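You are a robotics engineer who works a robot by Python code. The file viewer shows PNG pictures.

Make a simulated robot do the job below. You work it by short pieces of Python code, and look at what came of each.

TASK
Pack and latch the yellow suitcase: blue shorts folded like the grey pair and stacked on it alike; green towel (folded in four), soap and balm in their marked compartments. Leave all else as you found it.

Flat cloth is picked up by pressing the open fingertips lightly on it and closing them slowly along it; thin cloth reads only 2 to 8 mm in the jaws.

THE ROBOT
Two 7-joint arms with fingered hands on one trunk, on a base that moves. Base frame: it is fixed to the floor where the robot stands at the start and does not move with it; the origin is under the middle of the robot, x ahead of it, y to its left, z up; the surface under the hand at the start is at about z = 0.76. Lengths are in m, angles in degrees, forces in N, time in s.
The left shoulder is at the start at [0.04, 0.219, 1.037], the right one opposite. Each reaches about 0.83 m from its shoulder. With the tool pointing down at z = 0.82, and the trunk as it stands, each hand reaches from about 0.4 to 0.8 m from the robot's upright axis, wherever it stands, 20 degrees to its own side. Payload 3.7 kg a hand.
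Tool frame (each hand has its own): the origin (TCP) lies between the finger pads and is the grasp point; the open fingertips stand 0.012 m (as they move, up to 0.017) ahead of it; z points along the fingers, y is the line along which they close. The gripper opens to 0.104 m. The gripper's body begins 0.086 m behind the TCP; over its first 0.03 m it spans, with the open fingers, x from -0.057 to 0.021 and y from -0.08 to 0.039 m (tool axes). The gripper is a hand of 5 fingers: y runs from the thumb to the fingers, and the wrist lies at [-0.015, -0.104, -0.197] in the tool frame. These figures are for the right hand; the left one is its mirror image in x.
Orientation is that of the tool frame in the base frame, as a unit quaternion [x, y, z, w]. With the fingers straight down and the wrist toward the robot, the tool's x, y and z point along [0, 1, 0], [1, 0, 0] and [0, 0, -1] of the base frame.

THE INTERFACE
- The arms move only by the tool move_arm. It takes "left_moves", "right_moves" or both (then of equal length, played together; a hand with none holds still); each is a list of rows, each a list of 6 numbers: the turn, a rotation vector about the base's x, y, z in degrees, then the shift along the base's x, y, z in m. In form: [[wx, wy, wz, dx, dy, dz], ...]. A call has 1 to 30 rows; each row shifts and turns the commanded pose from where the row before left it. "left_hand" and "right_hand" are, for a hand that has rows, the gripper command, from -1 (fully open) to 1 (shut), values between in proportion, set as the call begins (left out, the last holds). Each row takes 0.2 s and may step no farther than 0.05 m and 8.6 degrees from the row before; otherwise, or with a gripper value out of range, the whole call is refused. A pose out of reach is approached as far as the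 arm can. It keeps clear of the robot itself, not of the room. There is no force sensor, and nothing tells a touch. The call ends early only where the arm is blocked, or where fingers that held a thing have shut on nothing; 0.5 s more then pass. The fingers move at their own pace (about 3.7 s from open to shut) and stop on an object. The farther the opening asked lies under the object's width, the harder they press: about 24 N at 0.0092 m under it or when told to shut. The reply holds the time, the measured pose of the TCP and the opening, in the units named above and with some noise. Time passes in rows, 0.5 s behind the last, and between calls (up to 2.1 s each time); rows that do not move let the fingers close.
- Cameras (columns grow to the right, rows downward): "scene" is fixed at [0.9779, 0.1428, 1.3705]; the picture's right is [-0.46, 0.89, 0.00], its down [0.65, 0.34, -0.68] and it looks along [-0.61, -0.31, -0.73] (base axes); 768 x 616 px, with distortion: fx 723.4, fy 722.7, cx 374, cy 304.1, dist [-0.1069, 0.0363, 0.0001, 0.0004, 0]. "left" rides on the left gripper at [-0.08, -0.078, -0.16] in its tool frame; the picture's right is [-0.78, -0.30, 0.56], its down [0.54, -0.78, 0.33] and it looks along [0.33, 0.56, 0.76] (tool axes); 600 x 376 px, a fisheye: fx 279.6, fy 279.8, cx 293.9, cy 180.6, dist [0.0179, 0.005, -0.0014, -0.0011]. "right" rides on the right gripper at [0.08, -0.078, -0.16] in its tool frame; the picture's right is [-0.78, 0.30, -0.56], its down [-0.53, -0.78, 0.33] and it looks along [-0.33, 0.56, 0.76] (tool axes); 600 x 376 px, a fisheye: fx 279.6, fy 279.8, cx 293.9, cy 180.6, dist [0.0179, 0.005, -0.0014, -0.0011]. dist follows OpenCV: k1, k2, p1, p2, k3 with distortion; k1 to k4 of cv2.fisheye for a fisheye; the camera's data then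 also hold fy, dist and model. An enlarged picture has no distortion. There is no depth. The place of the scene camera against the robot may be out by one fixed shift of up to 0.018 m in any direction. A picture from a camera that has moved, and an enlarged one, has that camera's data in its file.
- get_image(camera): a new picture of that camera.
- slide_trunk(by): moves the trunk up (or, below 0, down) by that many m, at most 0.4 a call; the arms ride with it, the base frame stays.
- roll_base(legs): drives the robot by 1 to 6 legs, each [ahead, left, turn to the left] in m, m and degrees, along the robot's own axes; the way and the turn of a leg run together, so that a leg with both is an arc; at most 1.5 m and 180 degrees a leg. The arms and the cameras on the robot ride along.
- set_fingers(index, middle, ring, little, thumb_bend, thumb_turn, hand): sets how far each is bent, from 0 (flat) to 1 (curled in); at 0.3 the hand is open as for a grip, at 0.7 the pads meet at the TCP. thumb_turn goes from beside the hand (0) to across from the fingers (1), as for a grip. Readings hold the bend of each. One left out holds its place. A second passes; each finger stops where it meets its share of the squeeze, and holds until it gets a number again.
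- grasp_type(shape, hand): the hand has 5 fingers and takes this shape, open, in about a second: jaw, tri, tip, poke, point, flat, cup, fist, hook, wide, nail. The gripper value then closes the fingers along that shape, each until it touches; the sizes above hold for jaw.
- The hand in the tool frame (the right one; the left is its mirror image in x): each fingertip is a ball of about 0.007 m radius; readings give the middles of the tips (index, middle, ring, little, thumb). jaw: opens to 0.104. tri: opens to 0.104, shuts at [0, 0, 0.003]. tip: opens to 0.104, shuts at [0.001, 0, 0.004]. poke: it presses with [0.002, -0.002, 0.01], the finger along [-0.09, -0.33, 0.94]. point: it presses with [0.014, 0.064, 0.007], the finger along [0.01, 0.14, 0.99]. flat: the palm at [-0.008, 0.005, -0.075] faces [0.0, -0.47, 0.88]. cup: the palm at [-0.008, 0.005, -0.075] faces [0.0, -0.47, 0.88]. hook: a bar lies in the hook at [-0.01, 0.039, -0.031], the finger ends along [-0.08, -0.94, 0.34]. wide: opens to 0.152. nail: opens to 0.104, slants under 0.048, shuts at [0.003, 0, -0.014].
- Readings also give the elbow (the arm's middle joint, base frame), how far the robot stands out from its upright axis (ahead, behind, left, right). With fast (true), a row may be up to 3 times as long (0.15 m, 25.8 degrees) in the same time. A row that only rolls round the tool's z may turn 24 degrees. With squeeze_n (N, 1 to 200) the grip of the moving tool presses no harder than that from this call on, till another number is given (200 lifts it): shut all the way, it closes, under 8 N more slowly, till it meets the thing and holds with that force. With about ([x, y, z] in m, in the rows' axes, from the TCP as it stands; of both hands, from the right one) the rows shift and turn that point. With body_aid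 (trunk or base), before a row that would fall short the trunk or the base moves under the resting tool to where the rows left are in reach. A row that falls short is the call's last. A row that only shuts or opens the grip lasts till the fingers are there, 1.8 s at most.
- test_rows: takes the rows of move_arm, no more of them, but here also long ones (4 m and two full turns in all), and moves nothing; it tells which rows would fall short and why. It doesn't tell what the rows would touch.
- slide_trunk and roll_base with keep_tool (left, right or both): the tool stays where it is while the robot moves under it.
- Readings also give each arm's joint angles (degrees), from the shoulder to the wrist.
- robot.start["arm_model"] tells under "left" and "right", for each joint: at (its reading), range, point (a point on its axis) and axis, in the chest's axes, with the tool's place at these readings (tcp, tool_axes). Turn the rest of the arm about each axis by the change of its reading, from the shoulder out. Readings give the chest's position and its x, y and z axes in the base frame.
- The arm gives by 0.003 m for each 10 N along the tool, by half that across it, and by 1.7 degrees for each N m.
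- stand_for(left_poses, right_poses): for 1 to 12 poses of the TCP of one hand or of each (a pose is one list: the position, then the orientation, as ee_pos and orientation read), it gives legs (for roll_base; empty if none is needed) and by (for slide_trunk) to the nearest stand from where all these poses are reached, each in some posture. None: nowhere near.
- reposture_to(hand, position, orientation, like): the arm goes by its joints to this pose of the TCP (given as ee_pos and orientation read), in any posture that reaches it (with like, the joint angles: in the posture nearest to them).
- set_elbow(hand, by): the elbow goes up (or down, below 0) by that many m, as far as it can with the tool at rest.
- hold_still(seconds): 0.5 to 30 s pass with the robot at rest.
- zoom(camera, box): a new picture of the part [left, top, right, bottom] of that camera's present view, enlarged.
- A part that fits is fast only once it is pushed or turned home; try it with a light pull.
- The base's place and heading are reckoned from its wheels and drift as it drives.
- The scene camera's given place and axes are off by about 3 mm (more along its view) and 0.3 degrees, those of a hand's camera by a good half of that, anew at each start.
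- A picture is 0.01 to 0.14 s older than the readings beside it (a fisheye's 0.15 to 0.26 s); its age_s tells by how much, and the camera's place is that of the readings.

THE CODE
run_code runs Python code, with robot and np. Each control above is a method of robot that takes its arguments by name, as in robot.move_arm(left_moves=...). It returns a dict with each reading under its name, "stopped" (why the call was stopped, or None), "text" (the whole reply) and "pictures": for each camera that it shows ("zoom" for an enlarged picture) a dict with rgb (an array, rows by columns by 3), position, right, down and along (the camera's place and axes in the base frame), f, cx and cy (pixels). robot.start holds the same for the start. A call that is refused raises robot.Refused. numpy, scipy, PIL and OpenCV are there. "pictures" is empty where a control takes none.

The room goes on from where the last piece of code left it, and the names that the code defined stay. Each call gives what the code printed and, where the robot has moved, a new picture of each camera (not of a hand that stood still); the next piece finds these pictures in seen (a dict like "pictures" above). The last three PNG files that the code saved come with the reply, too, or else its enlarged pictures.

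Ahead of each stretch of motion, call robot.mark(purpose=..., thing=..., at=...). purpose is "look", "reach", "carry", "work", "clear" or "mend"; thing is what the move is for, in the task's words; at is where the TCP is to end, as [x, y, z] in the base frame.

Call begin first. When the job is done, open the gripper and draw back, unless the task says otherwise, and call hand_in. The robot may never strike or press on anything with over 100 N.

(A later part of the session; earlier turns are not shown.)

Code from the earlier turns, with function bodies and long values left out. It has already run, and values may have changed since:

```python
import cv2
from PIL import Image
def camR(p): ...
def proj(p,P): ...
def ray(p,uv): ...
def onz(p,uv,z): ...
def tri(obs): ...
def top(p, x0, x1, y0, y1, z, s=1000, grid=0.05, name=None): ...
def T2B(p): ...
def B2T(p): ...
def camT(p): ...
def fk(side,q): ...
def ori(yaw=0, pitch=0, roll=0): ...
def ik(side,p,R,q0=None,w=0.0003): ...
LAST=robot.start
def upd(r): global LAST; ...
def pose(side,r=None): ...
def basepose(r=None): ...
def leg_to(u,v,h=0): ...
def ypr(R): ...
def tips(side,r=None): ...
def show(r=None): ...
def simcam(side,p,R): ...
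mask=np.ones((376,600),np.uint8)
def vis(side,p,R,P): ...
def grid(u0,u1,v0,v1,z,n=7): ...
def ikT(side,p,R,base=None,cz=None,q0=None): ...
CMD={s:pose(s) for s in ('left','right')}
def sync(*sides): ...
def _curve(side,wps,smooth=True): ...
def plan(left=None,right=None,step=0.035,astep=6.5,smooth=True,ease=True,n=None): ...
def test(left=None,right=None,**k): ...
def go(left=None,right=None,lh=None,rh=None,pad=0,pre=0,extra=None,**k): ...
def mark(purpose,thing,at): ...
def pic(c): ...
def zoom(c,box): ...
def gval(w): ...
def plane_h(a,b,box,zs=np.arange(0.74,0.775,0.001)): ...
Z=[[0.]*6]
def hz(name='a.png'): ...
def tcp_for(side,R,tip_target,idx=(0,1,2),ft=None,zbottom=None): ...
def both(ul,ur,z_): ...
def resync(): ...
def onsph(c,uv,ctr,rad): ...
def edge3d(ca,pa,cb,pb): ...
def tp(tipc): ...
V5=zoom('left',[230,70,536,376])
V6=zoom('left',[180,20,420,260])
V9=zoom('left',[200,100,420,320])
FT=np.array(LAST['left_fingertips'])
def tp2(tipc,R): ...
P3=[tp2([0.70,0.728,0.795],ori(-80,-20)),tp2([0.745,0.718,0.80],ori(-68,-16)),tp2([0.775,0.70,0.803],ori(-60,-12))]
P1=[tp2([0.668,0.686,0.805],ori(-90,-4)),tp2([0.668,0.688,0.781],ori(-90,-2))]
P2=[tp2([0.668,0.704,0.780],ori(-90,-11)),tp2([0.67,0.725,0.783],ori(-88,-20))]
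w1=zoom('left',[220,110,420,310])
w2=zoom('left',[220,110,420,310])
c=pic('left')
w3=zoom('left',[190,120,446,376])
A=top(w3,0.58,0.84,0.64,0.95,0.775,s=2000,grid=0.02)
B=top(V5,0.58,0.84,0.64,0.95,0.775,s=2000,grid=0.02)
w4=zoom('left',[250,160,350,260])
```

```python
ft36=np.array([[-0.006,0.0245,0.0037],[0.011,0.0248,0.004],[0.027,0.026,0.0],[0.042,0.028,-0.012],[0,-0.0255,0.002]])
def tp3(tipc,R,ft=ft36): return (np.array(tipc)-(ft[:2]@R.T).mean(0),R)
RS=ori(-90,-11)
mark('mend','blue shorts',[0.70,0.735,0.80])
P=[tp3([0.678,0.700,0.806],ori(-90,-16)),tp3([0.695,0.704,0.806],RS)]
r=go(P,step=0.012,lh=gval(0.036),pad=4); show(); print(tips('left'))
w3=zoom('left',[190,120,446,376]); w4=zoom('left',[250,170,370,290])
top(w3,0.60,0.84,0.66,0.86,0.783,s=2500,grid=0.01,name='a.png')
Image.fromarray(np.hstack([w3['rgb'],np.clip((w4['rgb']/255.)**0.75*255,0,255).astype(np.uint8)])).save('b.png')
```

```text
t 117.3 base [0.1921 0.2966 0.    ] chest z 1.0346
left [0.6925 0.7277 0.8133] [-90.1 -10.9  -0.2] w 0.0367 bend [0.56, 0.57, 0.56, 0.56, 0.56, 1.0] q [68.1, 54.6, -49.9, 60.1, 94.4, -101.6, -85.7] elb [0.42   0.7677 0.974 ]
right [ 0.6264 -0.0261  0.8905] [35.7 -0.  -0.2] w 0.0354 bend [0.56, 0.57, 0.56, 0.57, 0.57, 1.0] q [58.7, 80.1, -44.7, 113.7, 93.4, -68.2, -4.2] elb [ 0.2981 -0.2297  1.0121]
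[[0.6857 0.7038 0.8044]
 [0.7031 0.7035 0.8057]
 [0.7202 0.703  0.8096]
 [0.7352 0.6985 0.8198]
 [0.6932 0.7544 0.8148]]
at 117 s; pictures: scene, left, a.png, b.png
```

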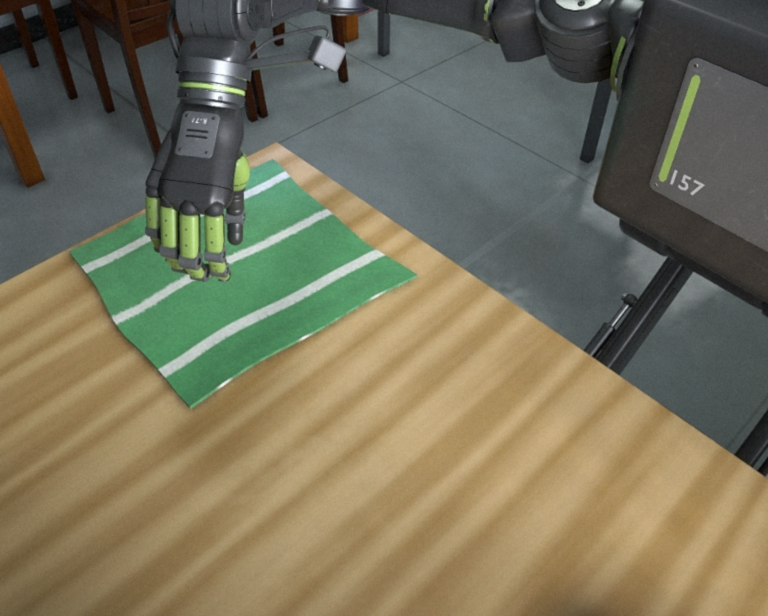

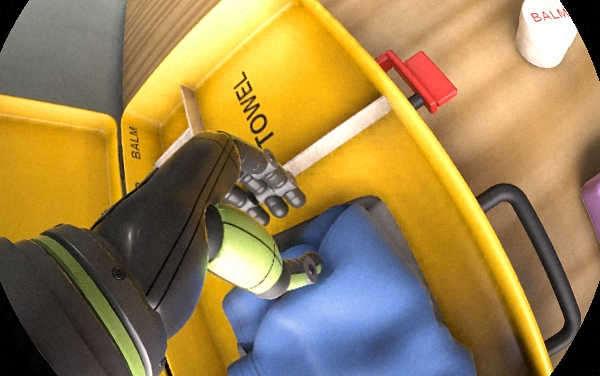

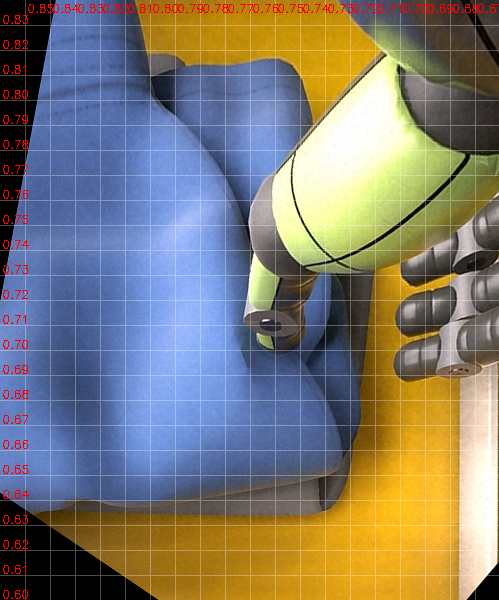

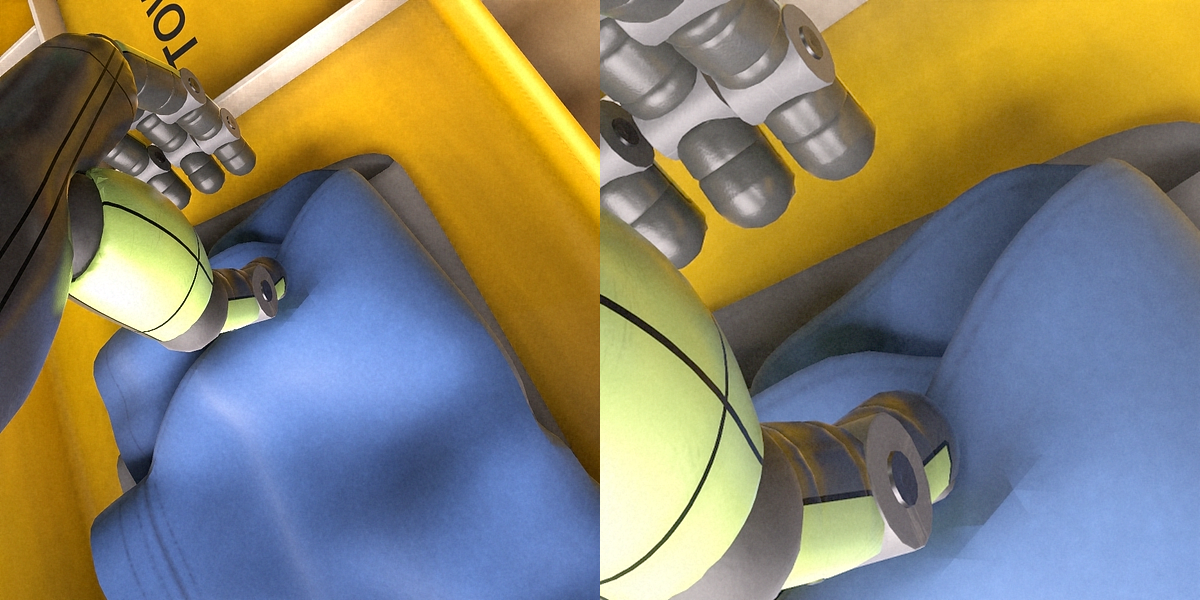

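```python
r=go([tp3([0.70,0.707,0.789],RS)],step=0.01); print(tips('left'))
w1=zoom('left',[250,170,370,290])
r=go([(CMD['left'][0]+[0,0,0.003],None)],n=4,ease=False,lh=1,pad=3,extra={'squeeze_n':10}); show(); print(tips('left'))
w2=zoom('left',[250,170,370,290]); w3=zoom('left',[190,120,446,376])
Image.fromarray(np.clip((np.hstack([w1['rgb'],w2['rgb'],w3['rgb']])/255.)**0.8*255,0,255).astype(np.uint8)).save('b.png')
```

```text
[[0.691  0.7072 0.7878]
 [0.7084 0.7069 0.7891]
 [0.7255 0.7064 0.793 ]
 [0.7404 0.702  0.8032]
 [0.6977 0.757  0.7988]]
t 121.8 base [0.1921 0.2966 0.    ] chest z 1.0346
left [0.6977 0.7316 0.7994] [-90.1 -10.9  -0.2] w 0.0 bend [0.71, 0.71, 0.72, 0.72, 0.7, 1.0] q [67.6, 53.3, -50.1, 57.1, 93.4, -100.6, -88.1] elb [0.4243 0.764  0.9698]
right [ 0.6265 -0.026   0.8905] [35.7 -0.  -0.2] w 0.0354 bend [0.56, 0.57, 0.56, 0.57, 0.57, 1.0] q [58.7, 80.1, -44.7, 113.7, 93.4, -68.2, -4.2] elb [ 0.2981 -0.2297  1.0121]
[[0.6902 0.7327 0.7981]
 [0.7102 0.7297 0.7936]
 [0.7247 0.7311 0.7991]
 [0.7409 0.7281 0.8106]
 [0.6999 0.7379 0.798 ]]
at 122 s; pictures: scene, left, b.png
```

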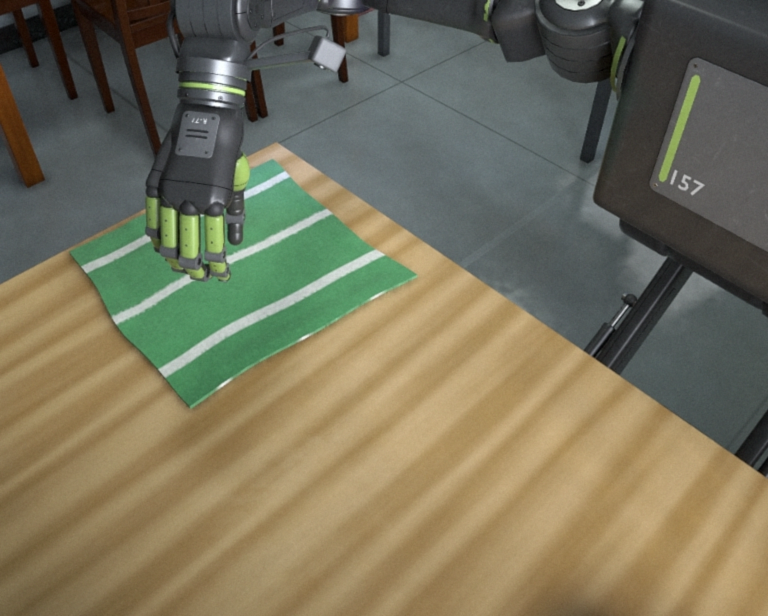

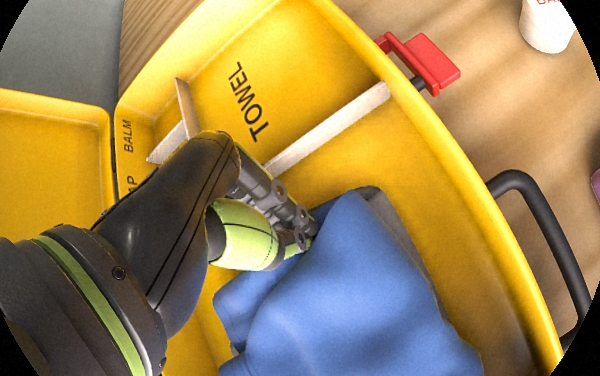

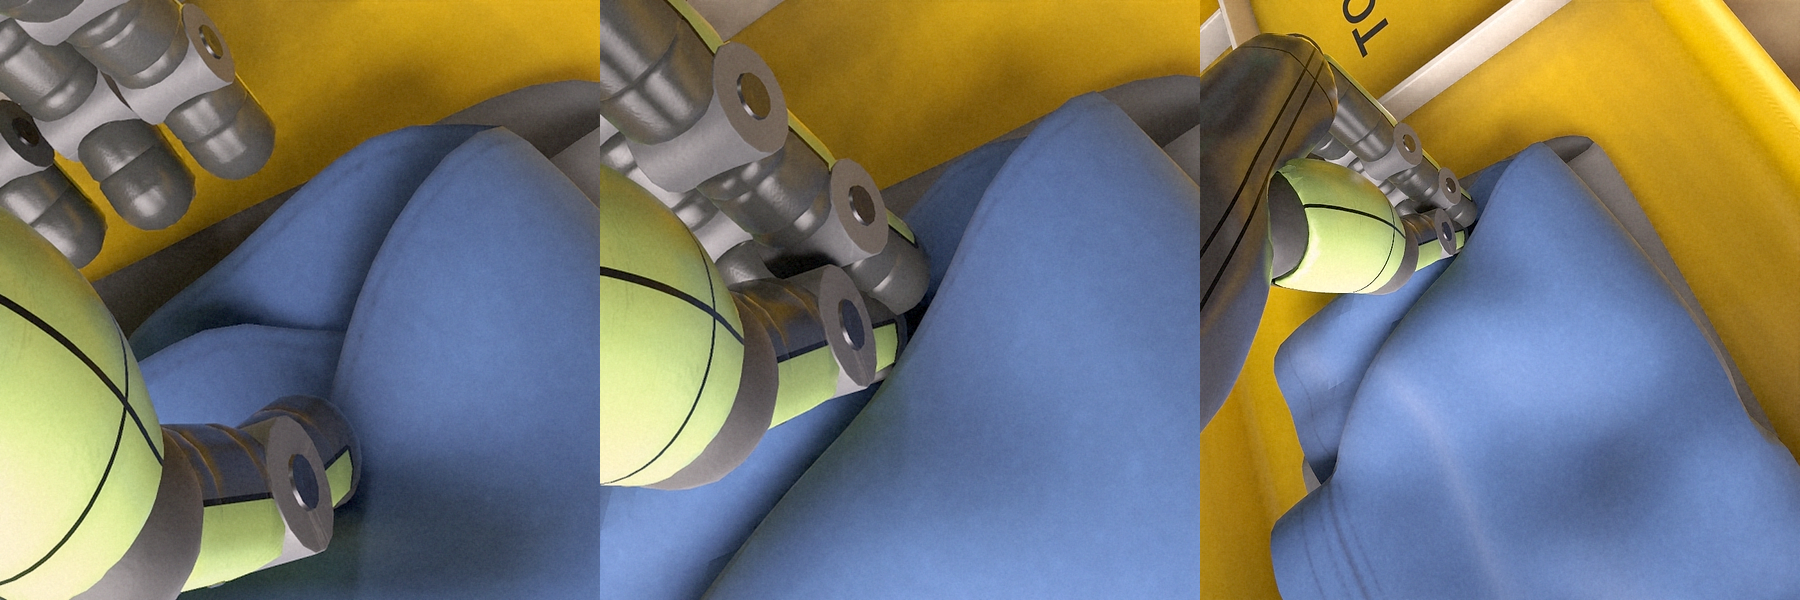

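```python
cn=pic('left'); PV={k:camT(v) for k,v in seen.items()}
def plane_h2(a,b,box,zs=np.arange(0.745,0.80,0.001)):
    sc_=[]
    for z_ in zs:
        A=cv2.cvtColor(top(a,*box,z_,s=2000,grid=0),cv2.COLOR_RGB2GRAY).astype(np.float32); B=cv2.cvtColor(top(b,*box,z_,s=2000,grid=0),cv2.COLOR_RGB2GRAY).astype(np.float32)
        sc_.append(np.corrcoef(A.ravel(),B.ravel())[0,1])
    i=int(np.argmax(sc_)); return round(zs[i],4),round(sc_[i],3)
box=(0.675,0.72,0.515,0.575)
print(plane_h2(V9,cn,box),plane_h2(V9,c,box),plane_h2(c,cn,box),plane_h2(V6,cn,(0.68,0.72,0.57,0.62)),plane_h2(V5,cn,(0.68,0.72,0.57,0.62)),plane_h2(V5,V9,(0.68,0.72,0.54,0.58)))
im=w1['rgb'].copy()
for t in [[0.691,0.7072,0.7878],[0.7084,0.7069,0.7891],[0.7255,0.7064,0.793],[0.6977,0.757,0.7988]]:
    uv=proj(w1,t)[0]; d=(np.array(t)-w1['position'])@w1['along']; cv2.circle(im,(int(uv[0]),int(uv[1])),int(0.007*w1['f']/d),(255,0,0),1)
Image.fromarray(im).save('a.png')
# lower leg edge, from the two pictures before the pinch
print(w4['position'],w1['position'])
```

```text
(np.float64(0.766), np.float64(0.708)) (np.float64(0.756), np.float64(0.807)) (np.float64(0.759), np.float64(0.498)) (np.float64(0.768), np.float64(0.9)) (np.float64(0.772), np.float64(0.618)) (np.float64(0.776), np.float64(0.14))
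[0.6125 0.7745 0.9861] [0.6177 0.7781 0.9694]
at 122 s; pictures: a.png
```

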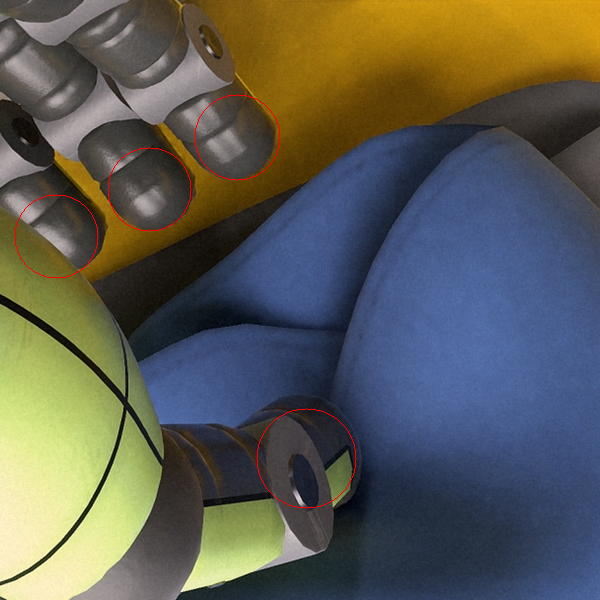

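```python
p_,R_=tp3([0.695,0.706,0.7805],RS)
r=go([(CMD['left'][0]+[-0.003,-0.003,0.002],None),(p_,R_)],step=0.008,lh=gval(0.036),pre=4); print(tips('left')); show()
w1=zoom('left',[250,170,370,290])
r=upd(robot.move_arm(left_moves=Z*2,left_hand=1)); show(); print(tips('left'))
w2=zoom('left',[250,170,370,290]); w3=zoom('left',[190,120,446,376])
Image.fromarray(np.clip((np.hstack([w1['rgb'],w2['rgb'],w3['rgb']])/255.)**0.8*255,0,255).astype(np.uint8)).save('b.png')
```

```text
[[0.687  0.7048 0.7805]
 [0.7031 0.7055 0.7829]
 [0.7215 0.7037 0.7856]
 [0.7347 0.6996 0.7966]
 [0.6928 0.7553 0.7919]]
t 124.6 base [0.1921 0.2966 0.    ] chest z 1.0347
left [0.6927 0.7295 0.7899] [-90.1 -10.8  -0.1] w 0.0351 bend [0.56, 0.56, 0.56, 0.56, 0.57, 1.0] q [65.4, 54.2, -49.6, 59.1, 94.0, -99.3, -87.8] elb [0.4179 0.767  0.965 ]
right [ 0.6262 -0.0264  0.8905] [35.7 -0.  -0.2] w 0.0354 bend [0.56, 0.57, 0.56, 0.57, 0.57, 1.0] q [58.7, 80.1, -44.7, 113.7, 93.4, -68.2, -4.2] elb [ 0.2981 -0.2297  1.0121]
t 127.3 base [0.1921 0.2966 0.    ] chest z 1.0346
left [0.6926 0.7303 0.7903] [-90.1 -10.9  -0.1] w 0.0246 bend [0.61, 0.56, 0.59, 0.61, 0.65, 1.0] q [65.5, 54.3, -49.6, 59.1, 93.9, -99.3, -87.7] elb [0.4179 0.767  0.965 ]
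right [ 0.6262 -0.0263  0.8906] [35.7 -0.  -0.2] w 0.0354 bend [0.56, 0.57, 0.56, 0.57, 0.57, 1.0] q [58.7, 80.1, -44.7, 113.7, 93.4, -68.2, -4.2] elb [ 0.2981 -0.2297  1.0121]
[[0.6865 0.7116 0.7841]
 [0.7029 0.7063 0.7832]
 [0.7207 0.7086 0.786 ]
 [0.7357 0.7075 0.7982]
 [0.6919 0.7425 0.79  ]]
at 127 s; pictures: scene, left, b.png
```

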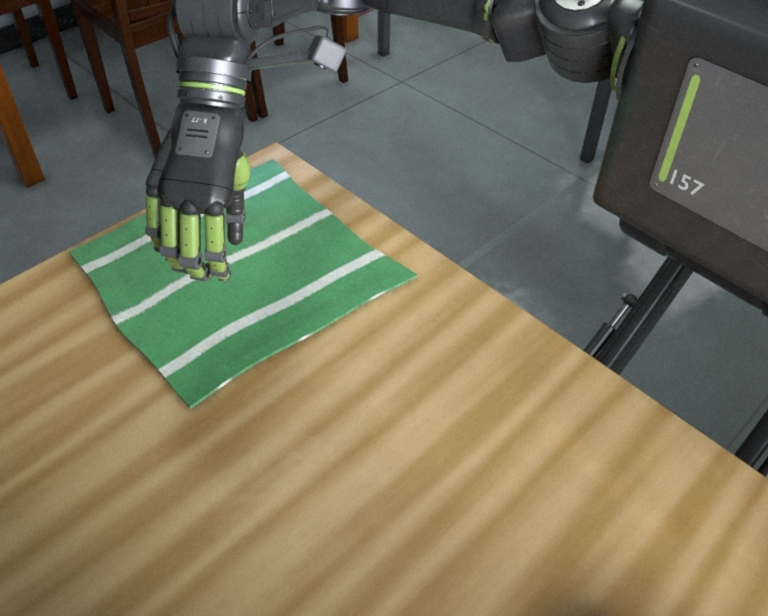

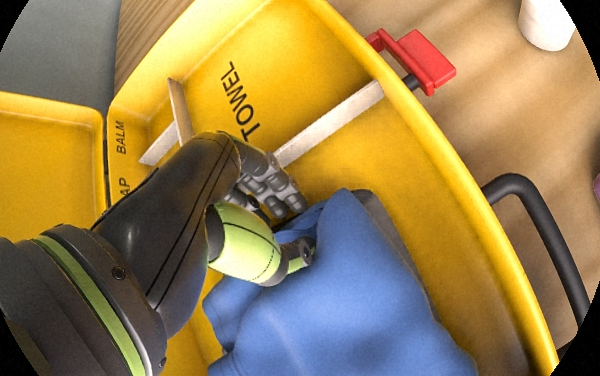

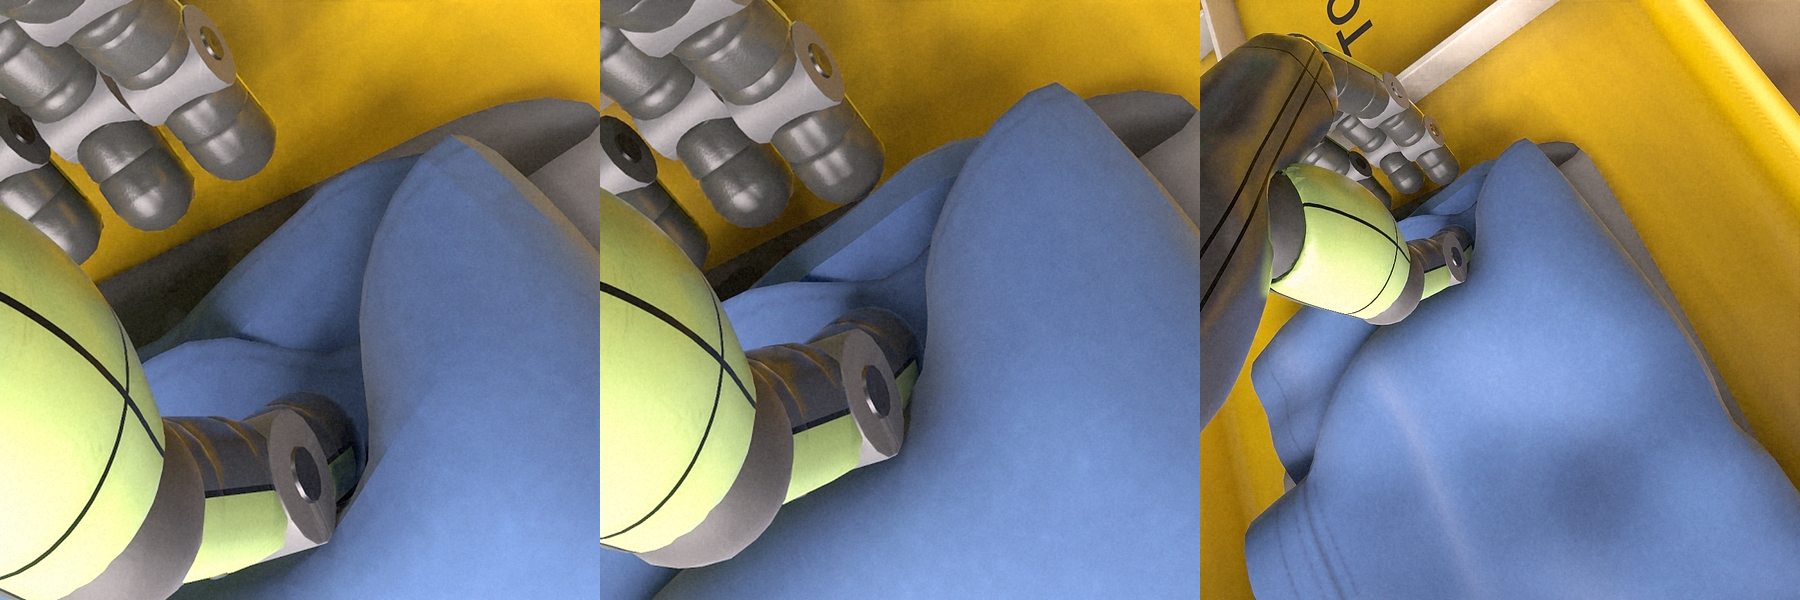

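```python
RS=ori(-90,-3)
r=go([([0.694,0.730,0.7905],RS)],n=3,ease=False,lh=1,pad=3,extra={'squeeze_n':200}); show(); print(tips('left'))
w2=zoom('left',[250,170,370,290]); w3=zoom('left',[190,120,446,376])
Image.fromarray(np.clip((np.hstack([w2['rgb'],w3['rgb']])/255.)**0.8*255,0,255).astype(np.uint8)).save('b.png')
```

```text
t 129.0 base [0.1921 0.2966 0.    ] chest z 1.0346
left [0.6942 0.7308 0.7907] [-90.1  -2.8   0.2] w 0.0187 bend [0.66, 0.61, 0.62, 0.62, 0.78, 1.0] q [65.3, 52.9, -47.0, 51.4, 98.6, -101.3, -93.1] elb [0.4227 0.7623 0.963 ]
right [ 0.6263 -0.026   0.8906] [35.7 -0.  -0.2] w 0.0354 bend [0.56, 0.57, 0.56, 0.57, 0.57, 1.0] q [58.7, 80.1, -44.7, 113.7, 93.4, -68.2, -4.2] elb [ 0.2981 -0.2297  1.0121]
[[0.6879 0.7164 0.7874]
 [0.7051 0.7109 0.7866]
 [0.7223 0.7131 0.7902]
 [0.7372 0.7103 0.8015]
 [0.6925 0.7323 0.7913]]
at 129 s; pictures: scene, left, b.png
```

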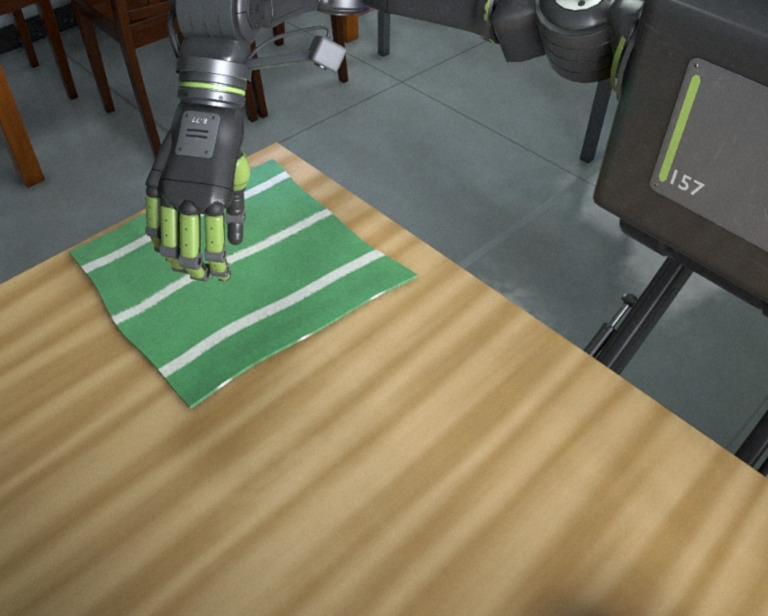

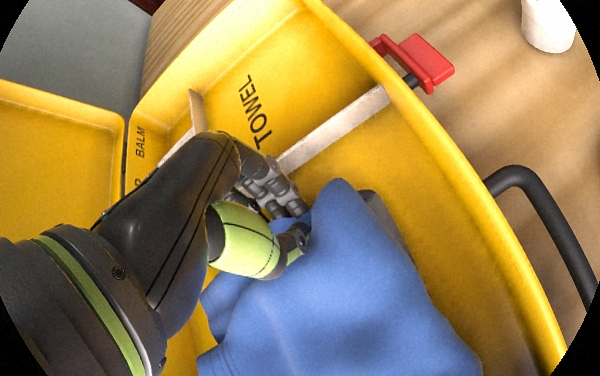

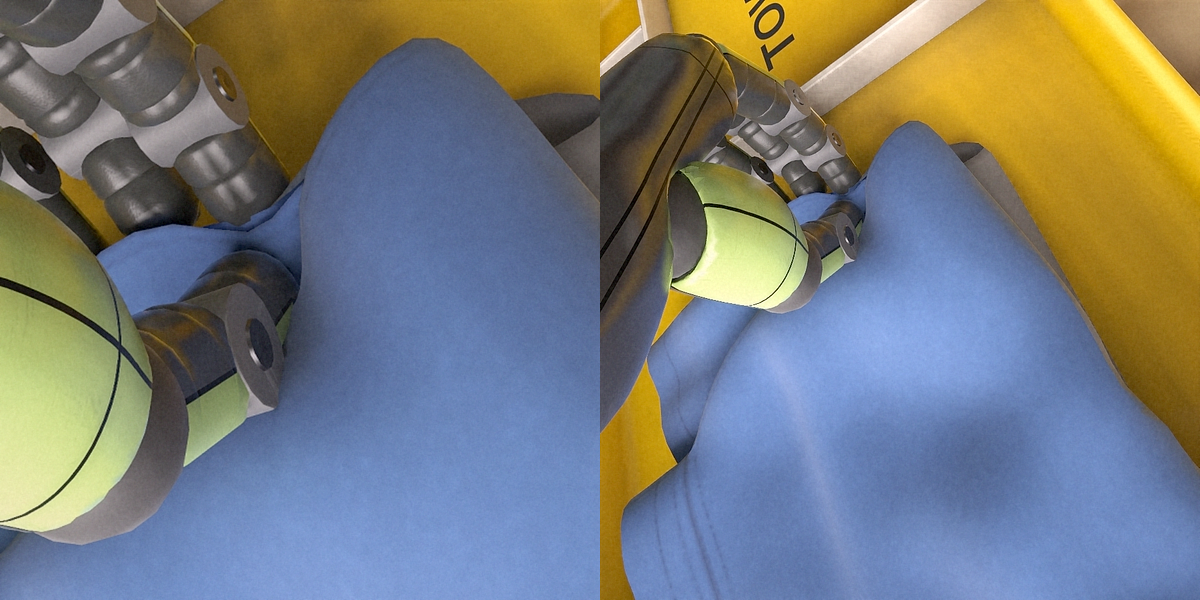

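```python
maskL=mask; maskR=np.zeros_like(mask); maskR[:,:588]=mask[:,:588][:,::-1]
def vis(side,p,R,P):
    m=maskL if side=='left' else maskR
    uv=proj(simcam(side,p,R),P); ok=(uv[:,0]>=25)&(uv[:,0]<575)&(uv[:,1]>=10)&(uv[:,1]<365)
    o=np.zeros(len(P),bool); i=np.where(ok)[0]; o[i]=m[uv[i,1].astype(int),uv[i,0].astype(int)]>0
    return o
G1=np.r_[grid(0.66,0.80,0.70,0.80,0.78,4),grid(0.66,0.80,0.70,0.80,0.84,4)]
out=[]
for yaw in (50,65,80):
  for pitch in (15,30,45):
    for u in (0.66,0.72,0.78):
      for v in (0.30,0.38,0.44):
        p=np.array([u,v,0.89]); R=ori(yaw,pitch); a=vis('right',p,R,G1).mean()
        if a>0.95:
            q,e,er,_=ikT('right',p,R)
            if e<0.001: out.append((yaw,pitch,u,v,simcam('right',p,R)['position'].round(3),q))
for o in out: print(o)
```

```text
(50, 15, 0.66, 0.44, array([0.524, 0.402, 1.024]), array([ 70.,   8., -64., 102.,  45., -71.,  33.]))
(50, 15, 0.72, 0.44, array([0.584, 0.402, 1.024]), array([ 73.,   7., -64.,  88.,  50., -64.,  24.]))
(50, 30, 0.66, 0.3, array([0.504, 0.239, 0.989]), array([ 50.,  35., -48., 123.,  46., -55.,  22.]))
(50, 30, 0.66, 0.38, array([0.504, 0.319, 0.989]), array([ 53.,  21., -54., 117.,  35., -61.,  27.]))
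(50, 30, 0.66, 0.44, array([0.504, 0.379, 0.989]), array([ 55.,  10., -58., 110.,  29., -62.,  30.]))
(50, 30, 0.72, 0.3, array([0.564, 0.239, 0.989]), array([ 55.,  33., -51., 109.,  53., -50.,  13.]))
(50, 30, 0.72, 0.38, array([0.564, 0.319, 0.989]), array([ 57.,  19., -54., 104.,  42., -53.,  20.]))
(50, 30, 0.72, 0.44, array([0.564, 0.379, 0.989]), array([ 59.,  10., -57.,  97.,  36., -54.,  23.]))
(50, 30, 0.78, 0.38, array([0.624, 0.319, 0.989]), array([ 63.,  17., -56.,  89.,  51., -46.,  11.]))
(50, 30, 0.78, 0.44, array([0.624, 0.379, 0.989]), array([ 65.,   8., -58.,  82.,  45., -46.,  14.]))
(50, 45, 0.66, 0.3, array([0.491, 0.223, 0.948]), array([ 32.,  33., -37., 125.,  40., -41.,  12.]))
(50, 45, 0.66, 0.38, array([0.491, 0.303, 0.948]), array([ 35.,  18., -44., 120.,  26., -47.,  16.]))
(50, 45, 0.66, 0.44, array([0.491, 0.363, 0.948]), array([ 37.,   8., -49., 114.,  17., -48.,  19.]))
(50, 45, 0.72, 0.3, array([0.551, 0.223, 0.948]), array([ 40.,  32., -41., 112.,  49., -35.,   5.]))
(50, 45, 0.72, 0.38, array([0.551, 0.303, 0.948]), array([ 42.,  17., -44., 107.,  34., -40.,  11.]))
(50, 45, 0.72, 0.44, array([0.551, 0.363, 0.948]), array([ 43.,   7., -47., 101.,  26., -41.,  13.]))
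(50, 45, 0.78, 0.3, array([0.611, 0.223, 0.948]), array([ 49.,  30., -47.,  97.,  61., -29.,  -5.]))
(50, 45, 0.78, 0.38, array([0.611, 0.303, 0.948]), array([ 49.,  16., -47.,  93.,  45., -33.,   3.]))
(50, 45, 0.78, 0.44, array([0.611, 0.363, 0.948]), array([ 50.,   6., -48.,  87.,  36., -34.,   6.]))
(65, 15, 0.66, 0.3, array([0.538, 0.228, 1.024]), array([ 67.,  34., -57., 109.,  75., -62.,   2.]))
(65, 15, 0.66, 0.38, array([0.538, 0.308, 1.024]), array([ 70.,  21., -62., 103.,  67., -62.,  10.]))
(65, 15, 0.66, 0.44, array([0.538, 0.368, 1.024]), array([ 72.,  11., -64.,  96.,  62., -62.,  13.]))
(65, 15, 0.72, 0.38, array([0.598, 0.308, 1.024]), array([ 73.,  17., -62.,  88.,  73., -59.,  -2.]))
(65, 15, 0.72, 0.44, array([0.598, 0.368, 1.024]), array([ 75.,   8., -64.,  81.,  69., -58.,   1.]))
(65, 15, 0.78, 0.44, array([0.658, 0.368, 1.024]), array([ 78.,   2., -63.,  62.,  78., -56., -14.]))
(65, 30, 0.66, 0.3, array([0.525, 0.201, 0.989]), array([ 56.,  39., -52., 114.,  74., -46.,  -4.]))
(65, 30, 0.66, 0.38, array([0.525, 0.281, 0.989]), array([ 58.,  25., -56., 110.,  60., -49.,   6.]))
(65, 30, 0.66, 0.44, array([0.525, 0.341, 0.989]), array([ 59.,  15., -58., 104.,  53., -50.,  11.]))
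(65, 30, 0.72, 0.3, array([0.585, 0.201, 0.989]), array([ 60.,  34., -53.,  99.,  83., -46., -16.]))
(65, 30, 0.72, 0.38, array([0.585, 0.281, 0.989]), array([ 63.,  23., -57.,  95.,  71., -45.,  -6.]))
(65, 30, 0.72, 0.44, array([0.585, 0.341, 0.989]), array([ 64.,  13., -60.,  89.,  64., -45.,  -1.]))
(65, 30, 0.78, 0.3, array([0.645, 0.201, 0.989]), array([ 63.,  27., -52.,  82.,  90., -48., -29.]))
(65, 30, 0.78, 0.38, array([0.645, 0.281, 0.989]), array([ 67.,  17., -57.,  78.,  82., -44., -21.]))
(65, 30, 0.78, 0.44, array([0.645, 0.341, 0.989]), array([ 69.,   9., -59.,  72.,  77., -42., -17.]))
(65, 45, 0.66, 0.3, array([0.517, 0.182, 0.948]), array([ 45.,  42., -49., 115.,  81., -28., -18.]))
(65, 45, 0.66, 0.38, array([0.517, 0.262, 0.948]), array([ 45.,  27., -50., 112.,  60., -33.,  -3.]))
(65, 45, 0.66, 0.44, array([0.517, 0.322, 0.948]), array([ 46.,  16., -52., 107.,  49., -36.,   1.]))
(65, 45, 0.72, 0.3, array([0.577, 0.182, 0.948]), array([ 48.,  35., -46., 101.,  93., -33., -32.]))
(65, 45, 0.72, 0.38, array([0.577, 0.262, 0.948]), array([ 53.,  25., -53.,  98.,  76., -29., -18.]))
(65, 45, 0.72, 0.44, array([0.577, 0.322, 0.948]), array([ 54.,  15., -55.,  93.,  65., -29., -11.]))
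(65, 45, 0.78, 0.3, array([0.637, 0.182, 0.948]), array([ 52.,  26., -42.,  84.,  99., -40., -45.]))
(65, 45, 0.78, 0.38, array([0.637, 0.262, 0.948]), array([ 56.,  18., -50.,  81.,  91., -33., -37.]))
(65, 45, 0.78, 0.44, array([0.637, 0.322, 0.948]), array([ 59.,  11., -54.,  76.,  85., -29., -32.]))
(80, 15, 0.66, 0.3, array([0.561, 0.199, 1.024]), array([ 68.,  32., -56., 100.,  92., -65., -21.]))
(80, 15, 0.66, 0.38, array([0.561, 0.279, 1.024]), array([ 71.,  20., -61.,  94.,  85., -62., -14.]))
(80, 15, 0.72, 0.3, array([0.621, 0.199, 1.024]), array([ 70.,  25., -55.,  83.,  95., -68., -32.]))
(80, 15, 0.72, 0.38, array([0.621, 0.279, 1.024]), array([ 73.,  14., -59.,  78.,  89., -64., -27.]))
(80, 15, 0.72, 0.44, array([0.621, 0.339, 1.024]), array([ 75.,   6., -61.,  70.,  86., -62., -25.]))
(80, 15, 0.78, 0.38, array([0.681, 0.279, 1.024]), array([ 77.,   6., -56.,  56.,  93., -67., -41.]))
(80, 15, 0.78, 0.44, array([0.681, 0.339, 1.024]), array([ 79.,  -3., -57.,  46.,  91., -64., -42.]))
(80, 30, 0.66, 0.3, array([0.556, 0.169, 0.989]), array([ 57.,  35., -49., 103.,  98., -54., -32.]))
(80, 30, 0.66, 0.38, array([0.556, 0.249, 0.989]), array([ 61.,  25., -56.,  99.,  88., -50., -23.]))
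(80, 30, 0.72, 0.3, array([0.616, 0.169, 0.989]), array([ 60.,  28., -48.,  86., 102., -59., -42.]))
(80, 30, 0.72, 0.38, array([0.616, 0.249, 0.989]), array([ 64.,  19., -53.,  83.,  95., -54., -36.]))
(80, 30, 0.72, 0.44, array([0.616, 0.309, 0.989]), array([ 66.,  10., -56.,  77.,  90., -50., -33.]))
(80, 30, 0.78, 0.3, array([0.676, 0.169, 0.989]), array([ 65.,  20., -46.,  66., 104., -64., -53.]))
(80, 30, 0.78, 0.38, array([0.676, 0.249, 0.989]), array([ 68.,  11., -49.,  62.,  99., -59., -49.]))
(80, 30, 0.78, 0.44, array([0.676, 0.309, 0.989]), array([ 70.,   2., -51.,  55.,  97., -55., -49.]))
(80, 45, 0.66, 0.3, array([0.552, 0.149, 0.948]), array([ 43.,  34., -39., 102., 107., -48., -48.]))
(80, 45, 0.66, 0.38, array([0.552, 0.229, 0.948]), array([ 49.,  25., -48., 100.,  97., -41., -39.]))
(80, 45, 0.66, 0.44, array([0.552, 0.289, 0.948]), array([ 52.,  17., -54.,  95.,  90., -36., -34.]))
(80, 45, 0.72, 0.3, array([0.612, 0.149, 0.948]), array([ 49.,  27., -38.,  86., 110., -55., -55.]))
(80, 45, 0.72, 0.38, array([0.612, 0.229, 0.948]), array([ 52.,  18., -44.,  84., 103., -48., -51.]))
(80, 45, 0.72, 0.44, array([0.612, 0.289, 0.948]), array([ 55.,  11., -48.,  79.,  99., -43., -48.]))
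(80, 45, 0.78, 0.3, array([0.672, 0.149, 0.948]), array([ 56.,  19., -36.,  66., 112., -61., -65.]))
(80, 45, 0.78, 0.38, array([0.672, 0.229, 0.948]), array([ 58.,  10., -40.,  63., 107., -55., -62.]))
(80, 45, 0.78, 0.44, array([0.672, 0.289, 0.948]), array([ 60.,   3., -42.,  58., 104., -51., -62.]))
at 129 s; pictures: none, as the robot has not moved
```

```python
L=[([0.692,0.732,0.81],ori(-90,-6)),([0.688,0.738,0.845],ori(-88,-12))]
Rr=[([0.68,0.18,0.91],ori(42,14)),([0.75,0.42,0.90],ori(50,30))]
test(L,Rr)
r=go(L,Rr,step=0.04); show(); print(tips('left'))
def zat(cam,P,half):
    c=pic(cam); uv=proj(c,P)[0]; 
    x=int(np.clip(uv[0],half,600-half)); y=int(np.clip(uv[1],half,376-half))
    return zoom(cam,[x-half,y-half,x+half,y+half])
def gam(im,g=0.75): return np.clip((im/255.)**g*255,0,255).astype(np.uint8)
w2=zat('right',[0.73,0.74,0.80],60); w3=zoom('left',[190,120,446,376])
Image.fromarray(gam(np.hstack([w2['rgb'],w3['rgb']]))).save('b.png')
```

```text
15 rows: every row is in reach
left fingertips at the last pose, as now bent (base frame): [[0.883, 0.461, 0.838], [0.898, 0.451, 0.838], [0.915, 0.447, 0.841], [0.928, 0.439, 0.852], [0.892, 0.472, 0.845]]
right fingertips at the last pose, as now bent (base frame): [[0.865, 0.166, 0.908], [0.873, 0.151, 0.908], [0.88, 0.135, 0.912], [0.884, 0.12, 0.923], [0.83, 0.138, 0.884]]
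t 132.4 base [0.1921 0.2966 0.    ] chest z 1.034
left [0.6883 0.7395 0.8436] [-88.3 -11.9   0. ] w 0.0102 bend [0.64, 0.65, 0.69, 0.66, 0.75, 1.0] q [71.8, 56.3, -50.4, 61.2, 94.8, -104.0, -83.1] elb [0.4154 0.774  0.9879]
right [0.7507 0.4203 0.8993] [49.9 29.8  0.1] w 0.0354 bend [0.56, 0.57, 0.56, 0.57, 0.57, 1.0] q [64.9, 14.1, -59.5, 93.8, 43.2, -49.6, 21.9] elb [0.5184 0.0195 0.9108]
[[0.6838 0.7241 0.8367]
 [0.7    0.7254 0.8386]
 [0.7153 0.7303 0.8423]
 [0.732  0.7247 0.8524]
 [0.6871 0.7385 0.8436]]
at 132 s; pictures: scene, right, left, b.png
```

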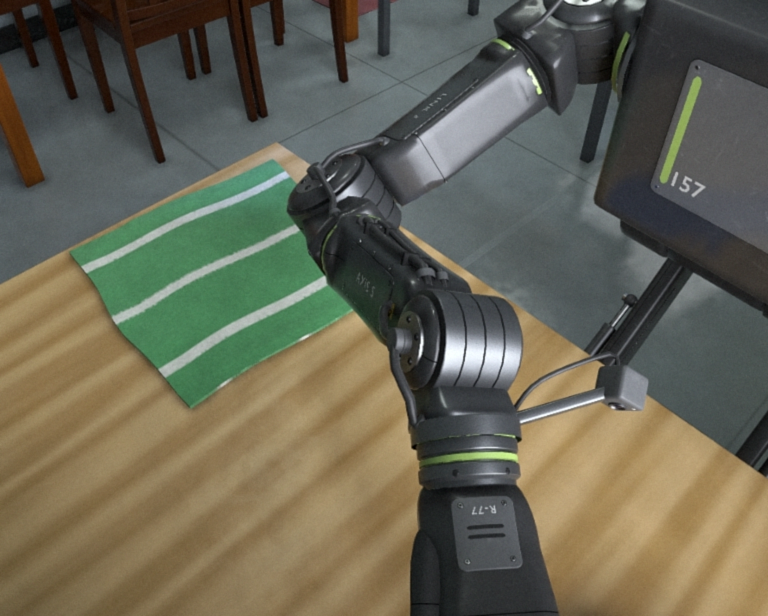

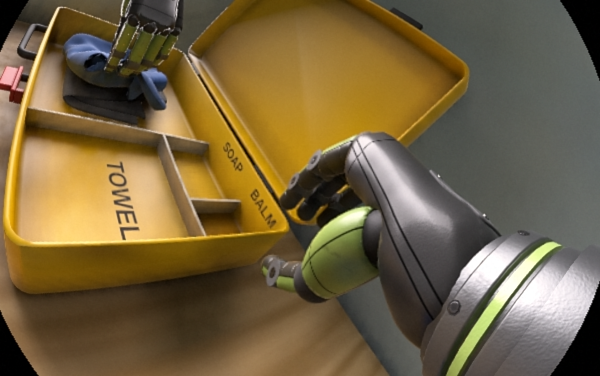

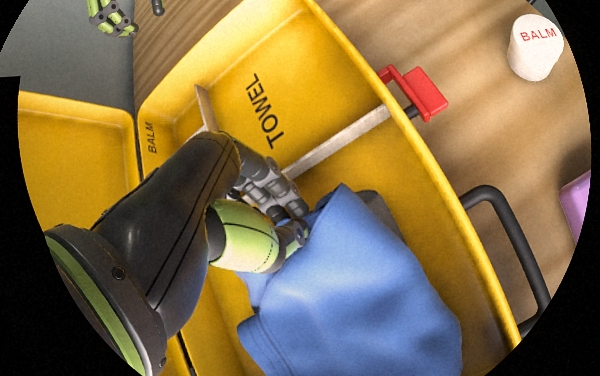

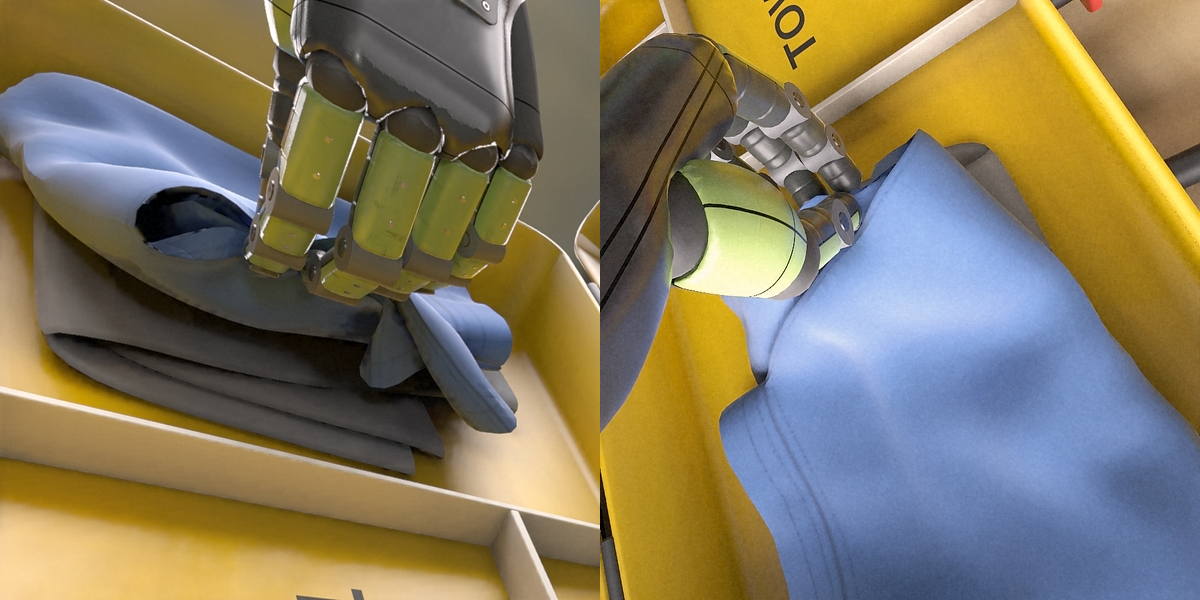

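```python
def onv(c,uv,v): d=ray(c,uv); o=np.array(c['position']); return o+d*(v-o[1])/d[1]
print('tip',onv(w2,(372,386),0.73),onv(w2,(372,386),0.75),'top',onv(w2,(385,302),0.735),'grey corner',onz(w2,(412,473),0.768),onz(w2,(442,456),0.77))
L=[([0.700,0.724,0.838],ori(-95,-8,30))]
test(L)
r=go(L,step=0.01,astep=6); show()
w2=zat('right',[0.73,0.74,0.80],60); w3=zoom('left',[190,120,446,376])
Image.fromarray(gam(np.hstack([w2['rgb'],w3['rgb']]))).save('b.png')
```

```text
tip [0.7315 0.73   0.7896] [0.7388 0.75   0.7783] top [0.725  0.735  0.8281] grey corner [0.7493 0.7009 0.768 ] [0.766  0.7185 0.77  ]
6 rows: every row is in reach
left fingertips at the last pose, as now bent (base frame): [[0.891, 0.441, 0.829], [0.903, 0.436, 0.838], [0.915, 0.434, 0.85], [0.92, 0.425, 0.866], [0.898, 0.454, 0.836]]
t 134.5 base [0.1921 0.2966 0.    ] chest z 1.034
left [0.7006 0.7257 0.8373] [-95.   -7.8  30.2] w 0.0099 bend [0.64, 0.65, 0.7, 0.66, 0.75, 1.0] q [51.2, 71.1, -39.0, 82.7, 107.5, -76.4, -102.9] elb [0.3317 0.8143 0.975 ]
right [0.7512 0.4206 0.8989] [49.7 29.8  0.1] w 0.0354 bend [0.56, 0.57, 0.56, 0.57, 0.57, 1.0] q [64.9, 14.1, -59.5, 93.6, 43.3, -49.5, 21.8] elb [0.5192 0.0198 0.911 ]
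at 135 s; pictures: scene, left, b.png
```

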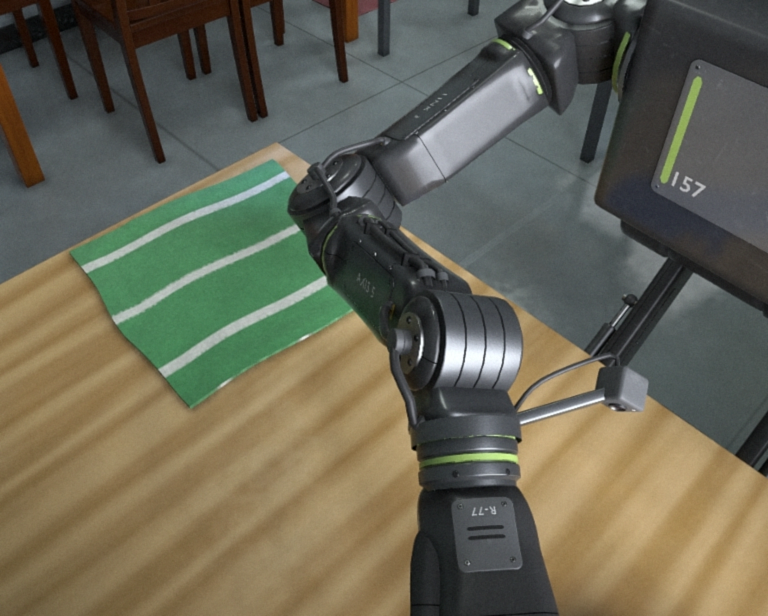

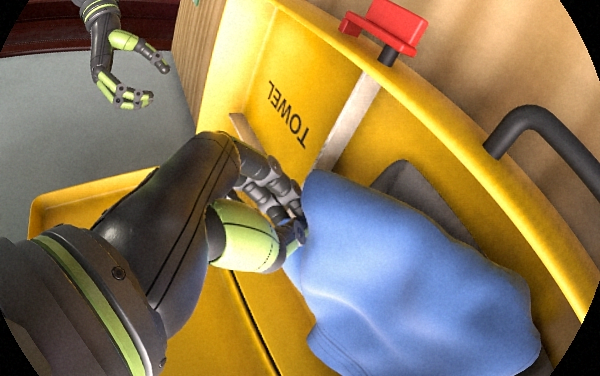

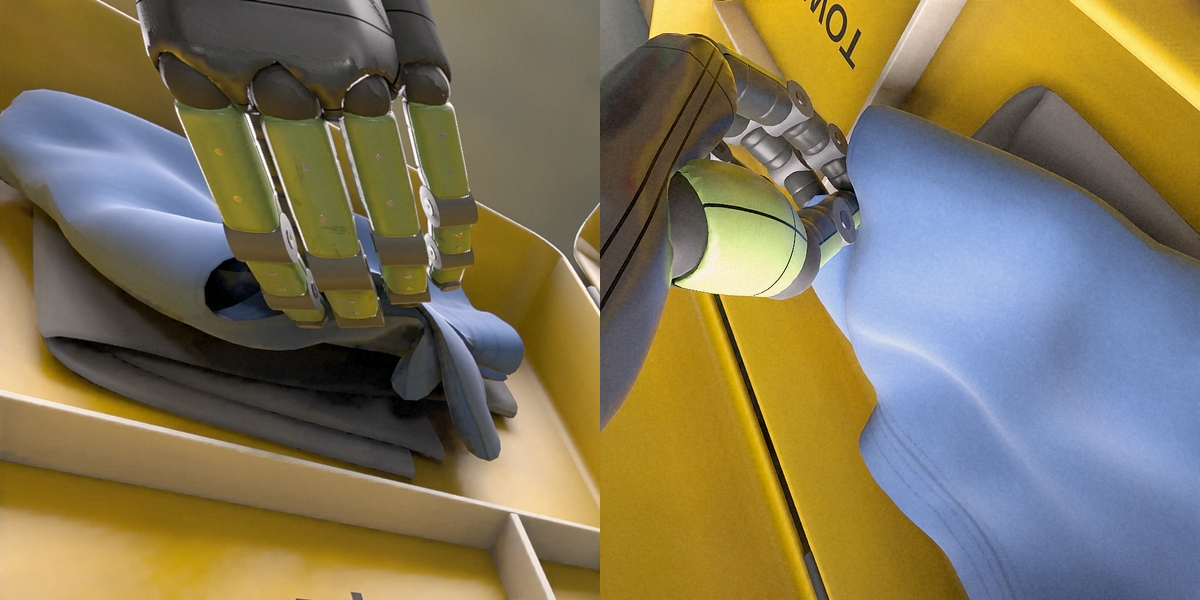

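```python
L=[([0.712,0.740,0.842],ori(-93,-8,26)),([0.710,0.745,0.826],ori(-92,-8,24)),([0.685,0.748,0.816],ori(-90,-8,22)),([0.660,0.750,0.806],ori(-90,-8,20))]
test(L)
r=go(L,step=0.01,astep=6); show()
w2=zat('right',[0.73,0.74,0.80],60); w3=zoom('left',[190,120,446,376])
Image.fromarray(gam(np.hstack([w2['rgb'],w3['rgb']]))).save('b.png')
```

```text
4 rows: every row is in reach
left fingertips at the last pose, as now bent (base frame): [[0.86, 0.479, 0.797], [0.876, 0.474, 0.805], [0.89, 0.474, 0.814], [0.899, 0.463, 0.829], [0.869, 0.49, 0.804]]
t 137.3 base [0.1921 0.2966 0.    ] chest z 1.034
left [0.66   0.7515 0.8052] [-90.4  -8.1  20.1] w 0.0099 bend [0.64, 0.65, 0.7, 0.66, 0.75, 1.0] q [47.2, 74.8, -40.2, 82.9, 107.9, -78.5, -96.8] elb [0.3135 0.8206 0.981 ]
right [0.7511 0.4206 0.899 ] [49.7 29.8  0.1] w 0.0354 bend [0.56, 0.57, 0.56, 0.57, 0.57, 1.0] q [64.9, 14.0, -59.5, 93.6, 43.3, -49.5, 21.8] elb [0.5192 0.0198 0.911 ]
at 137 s; pictures: scene, left, b.png
```

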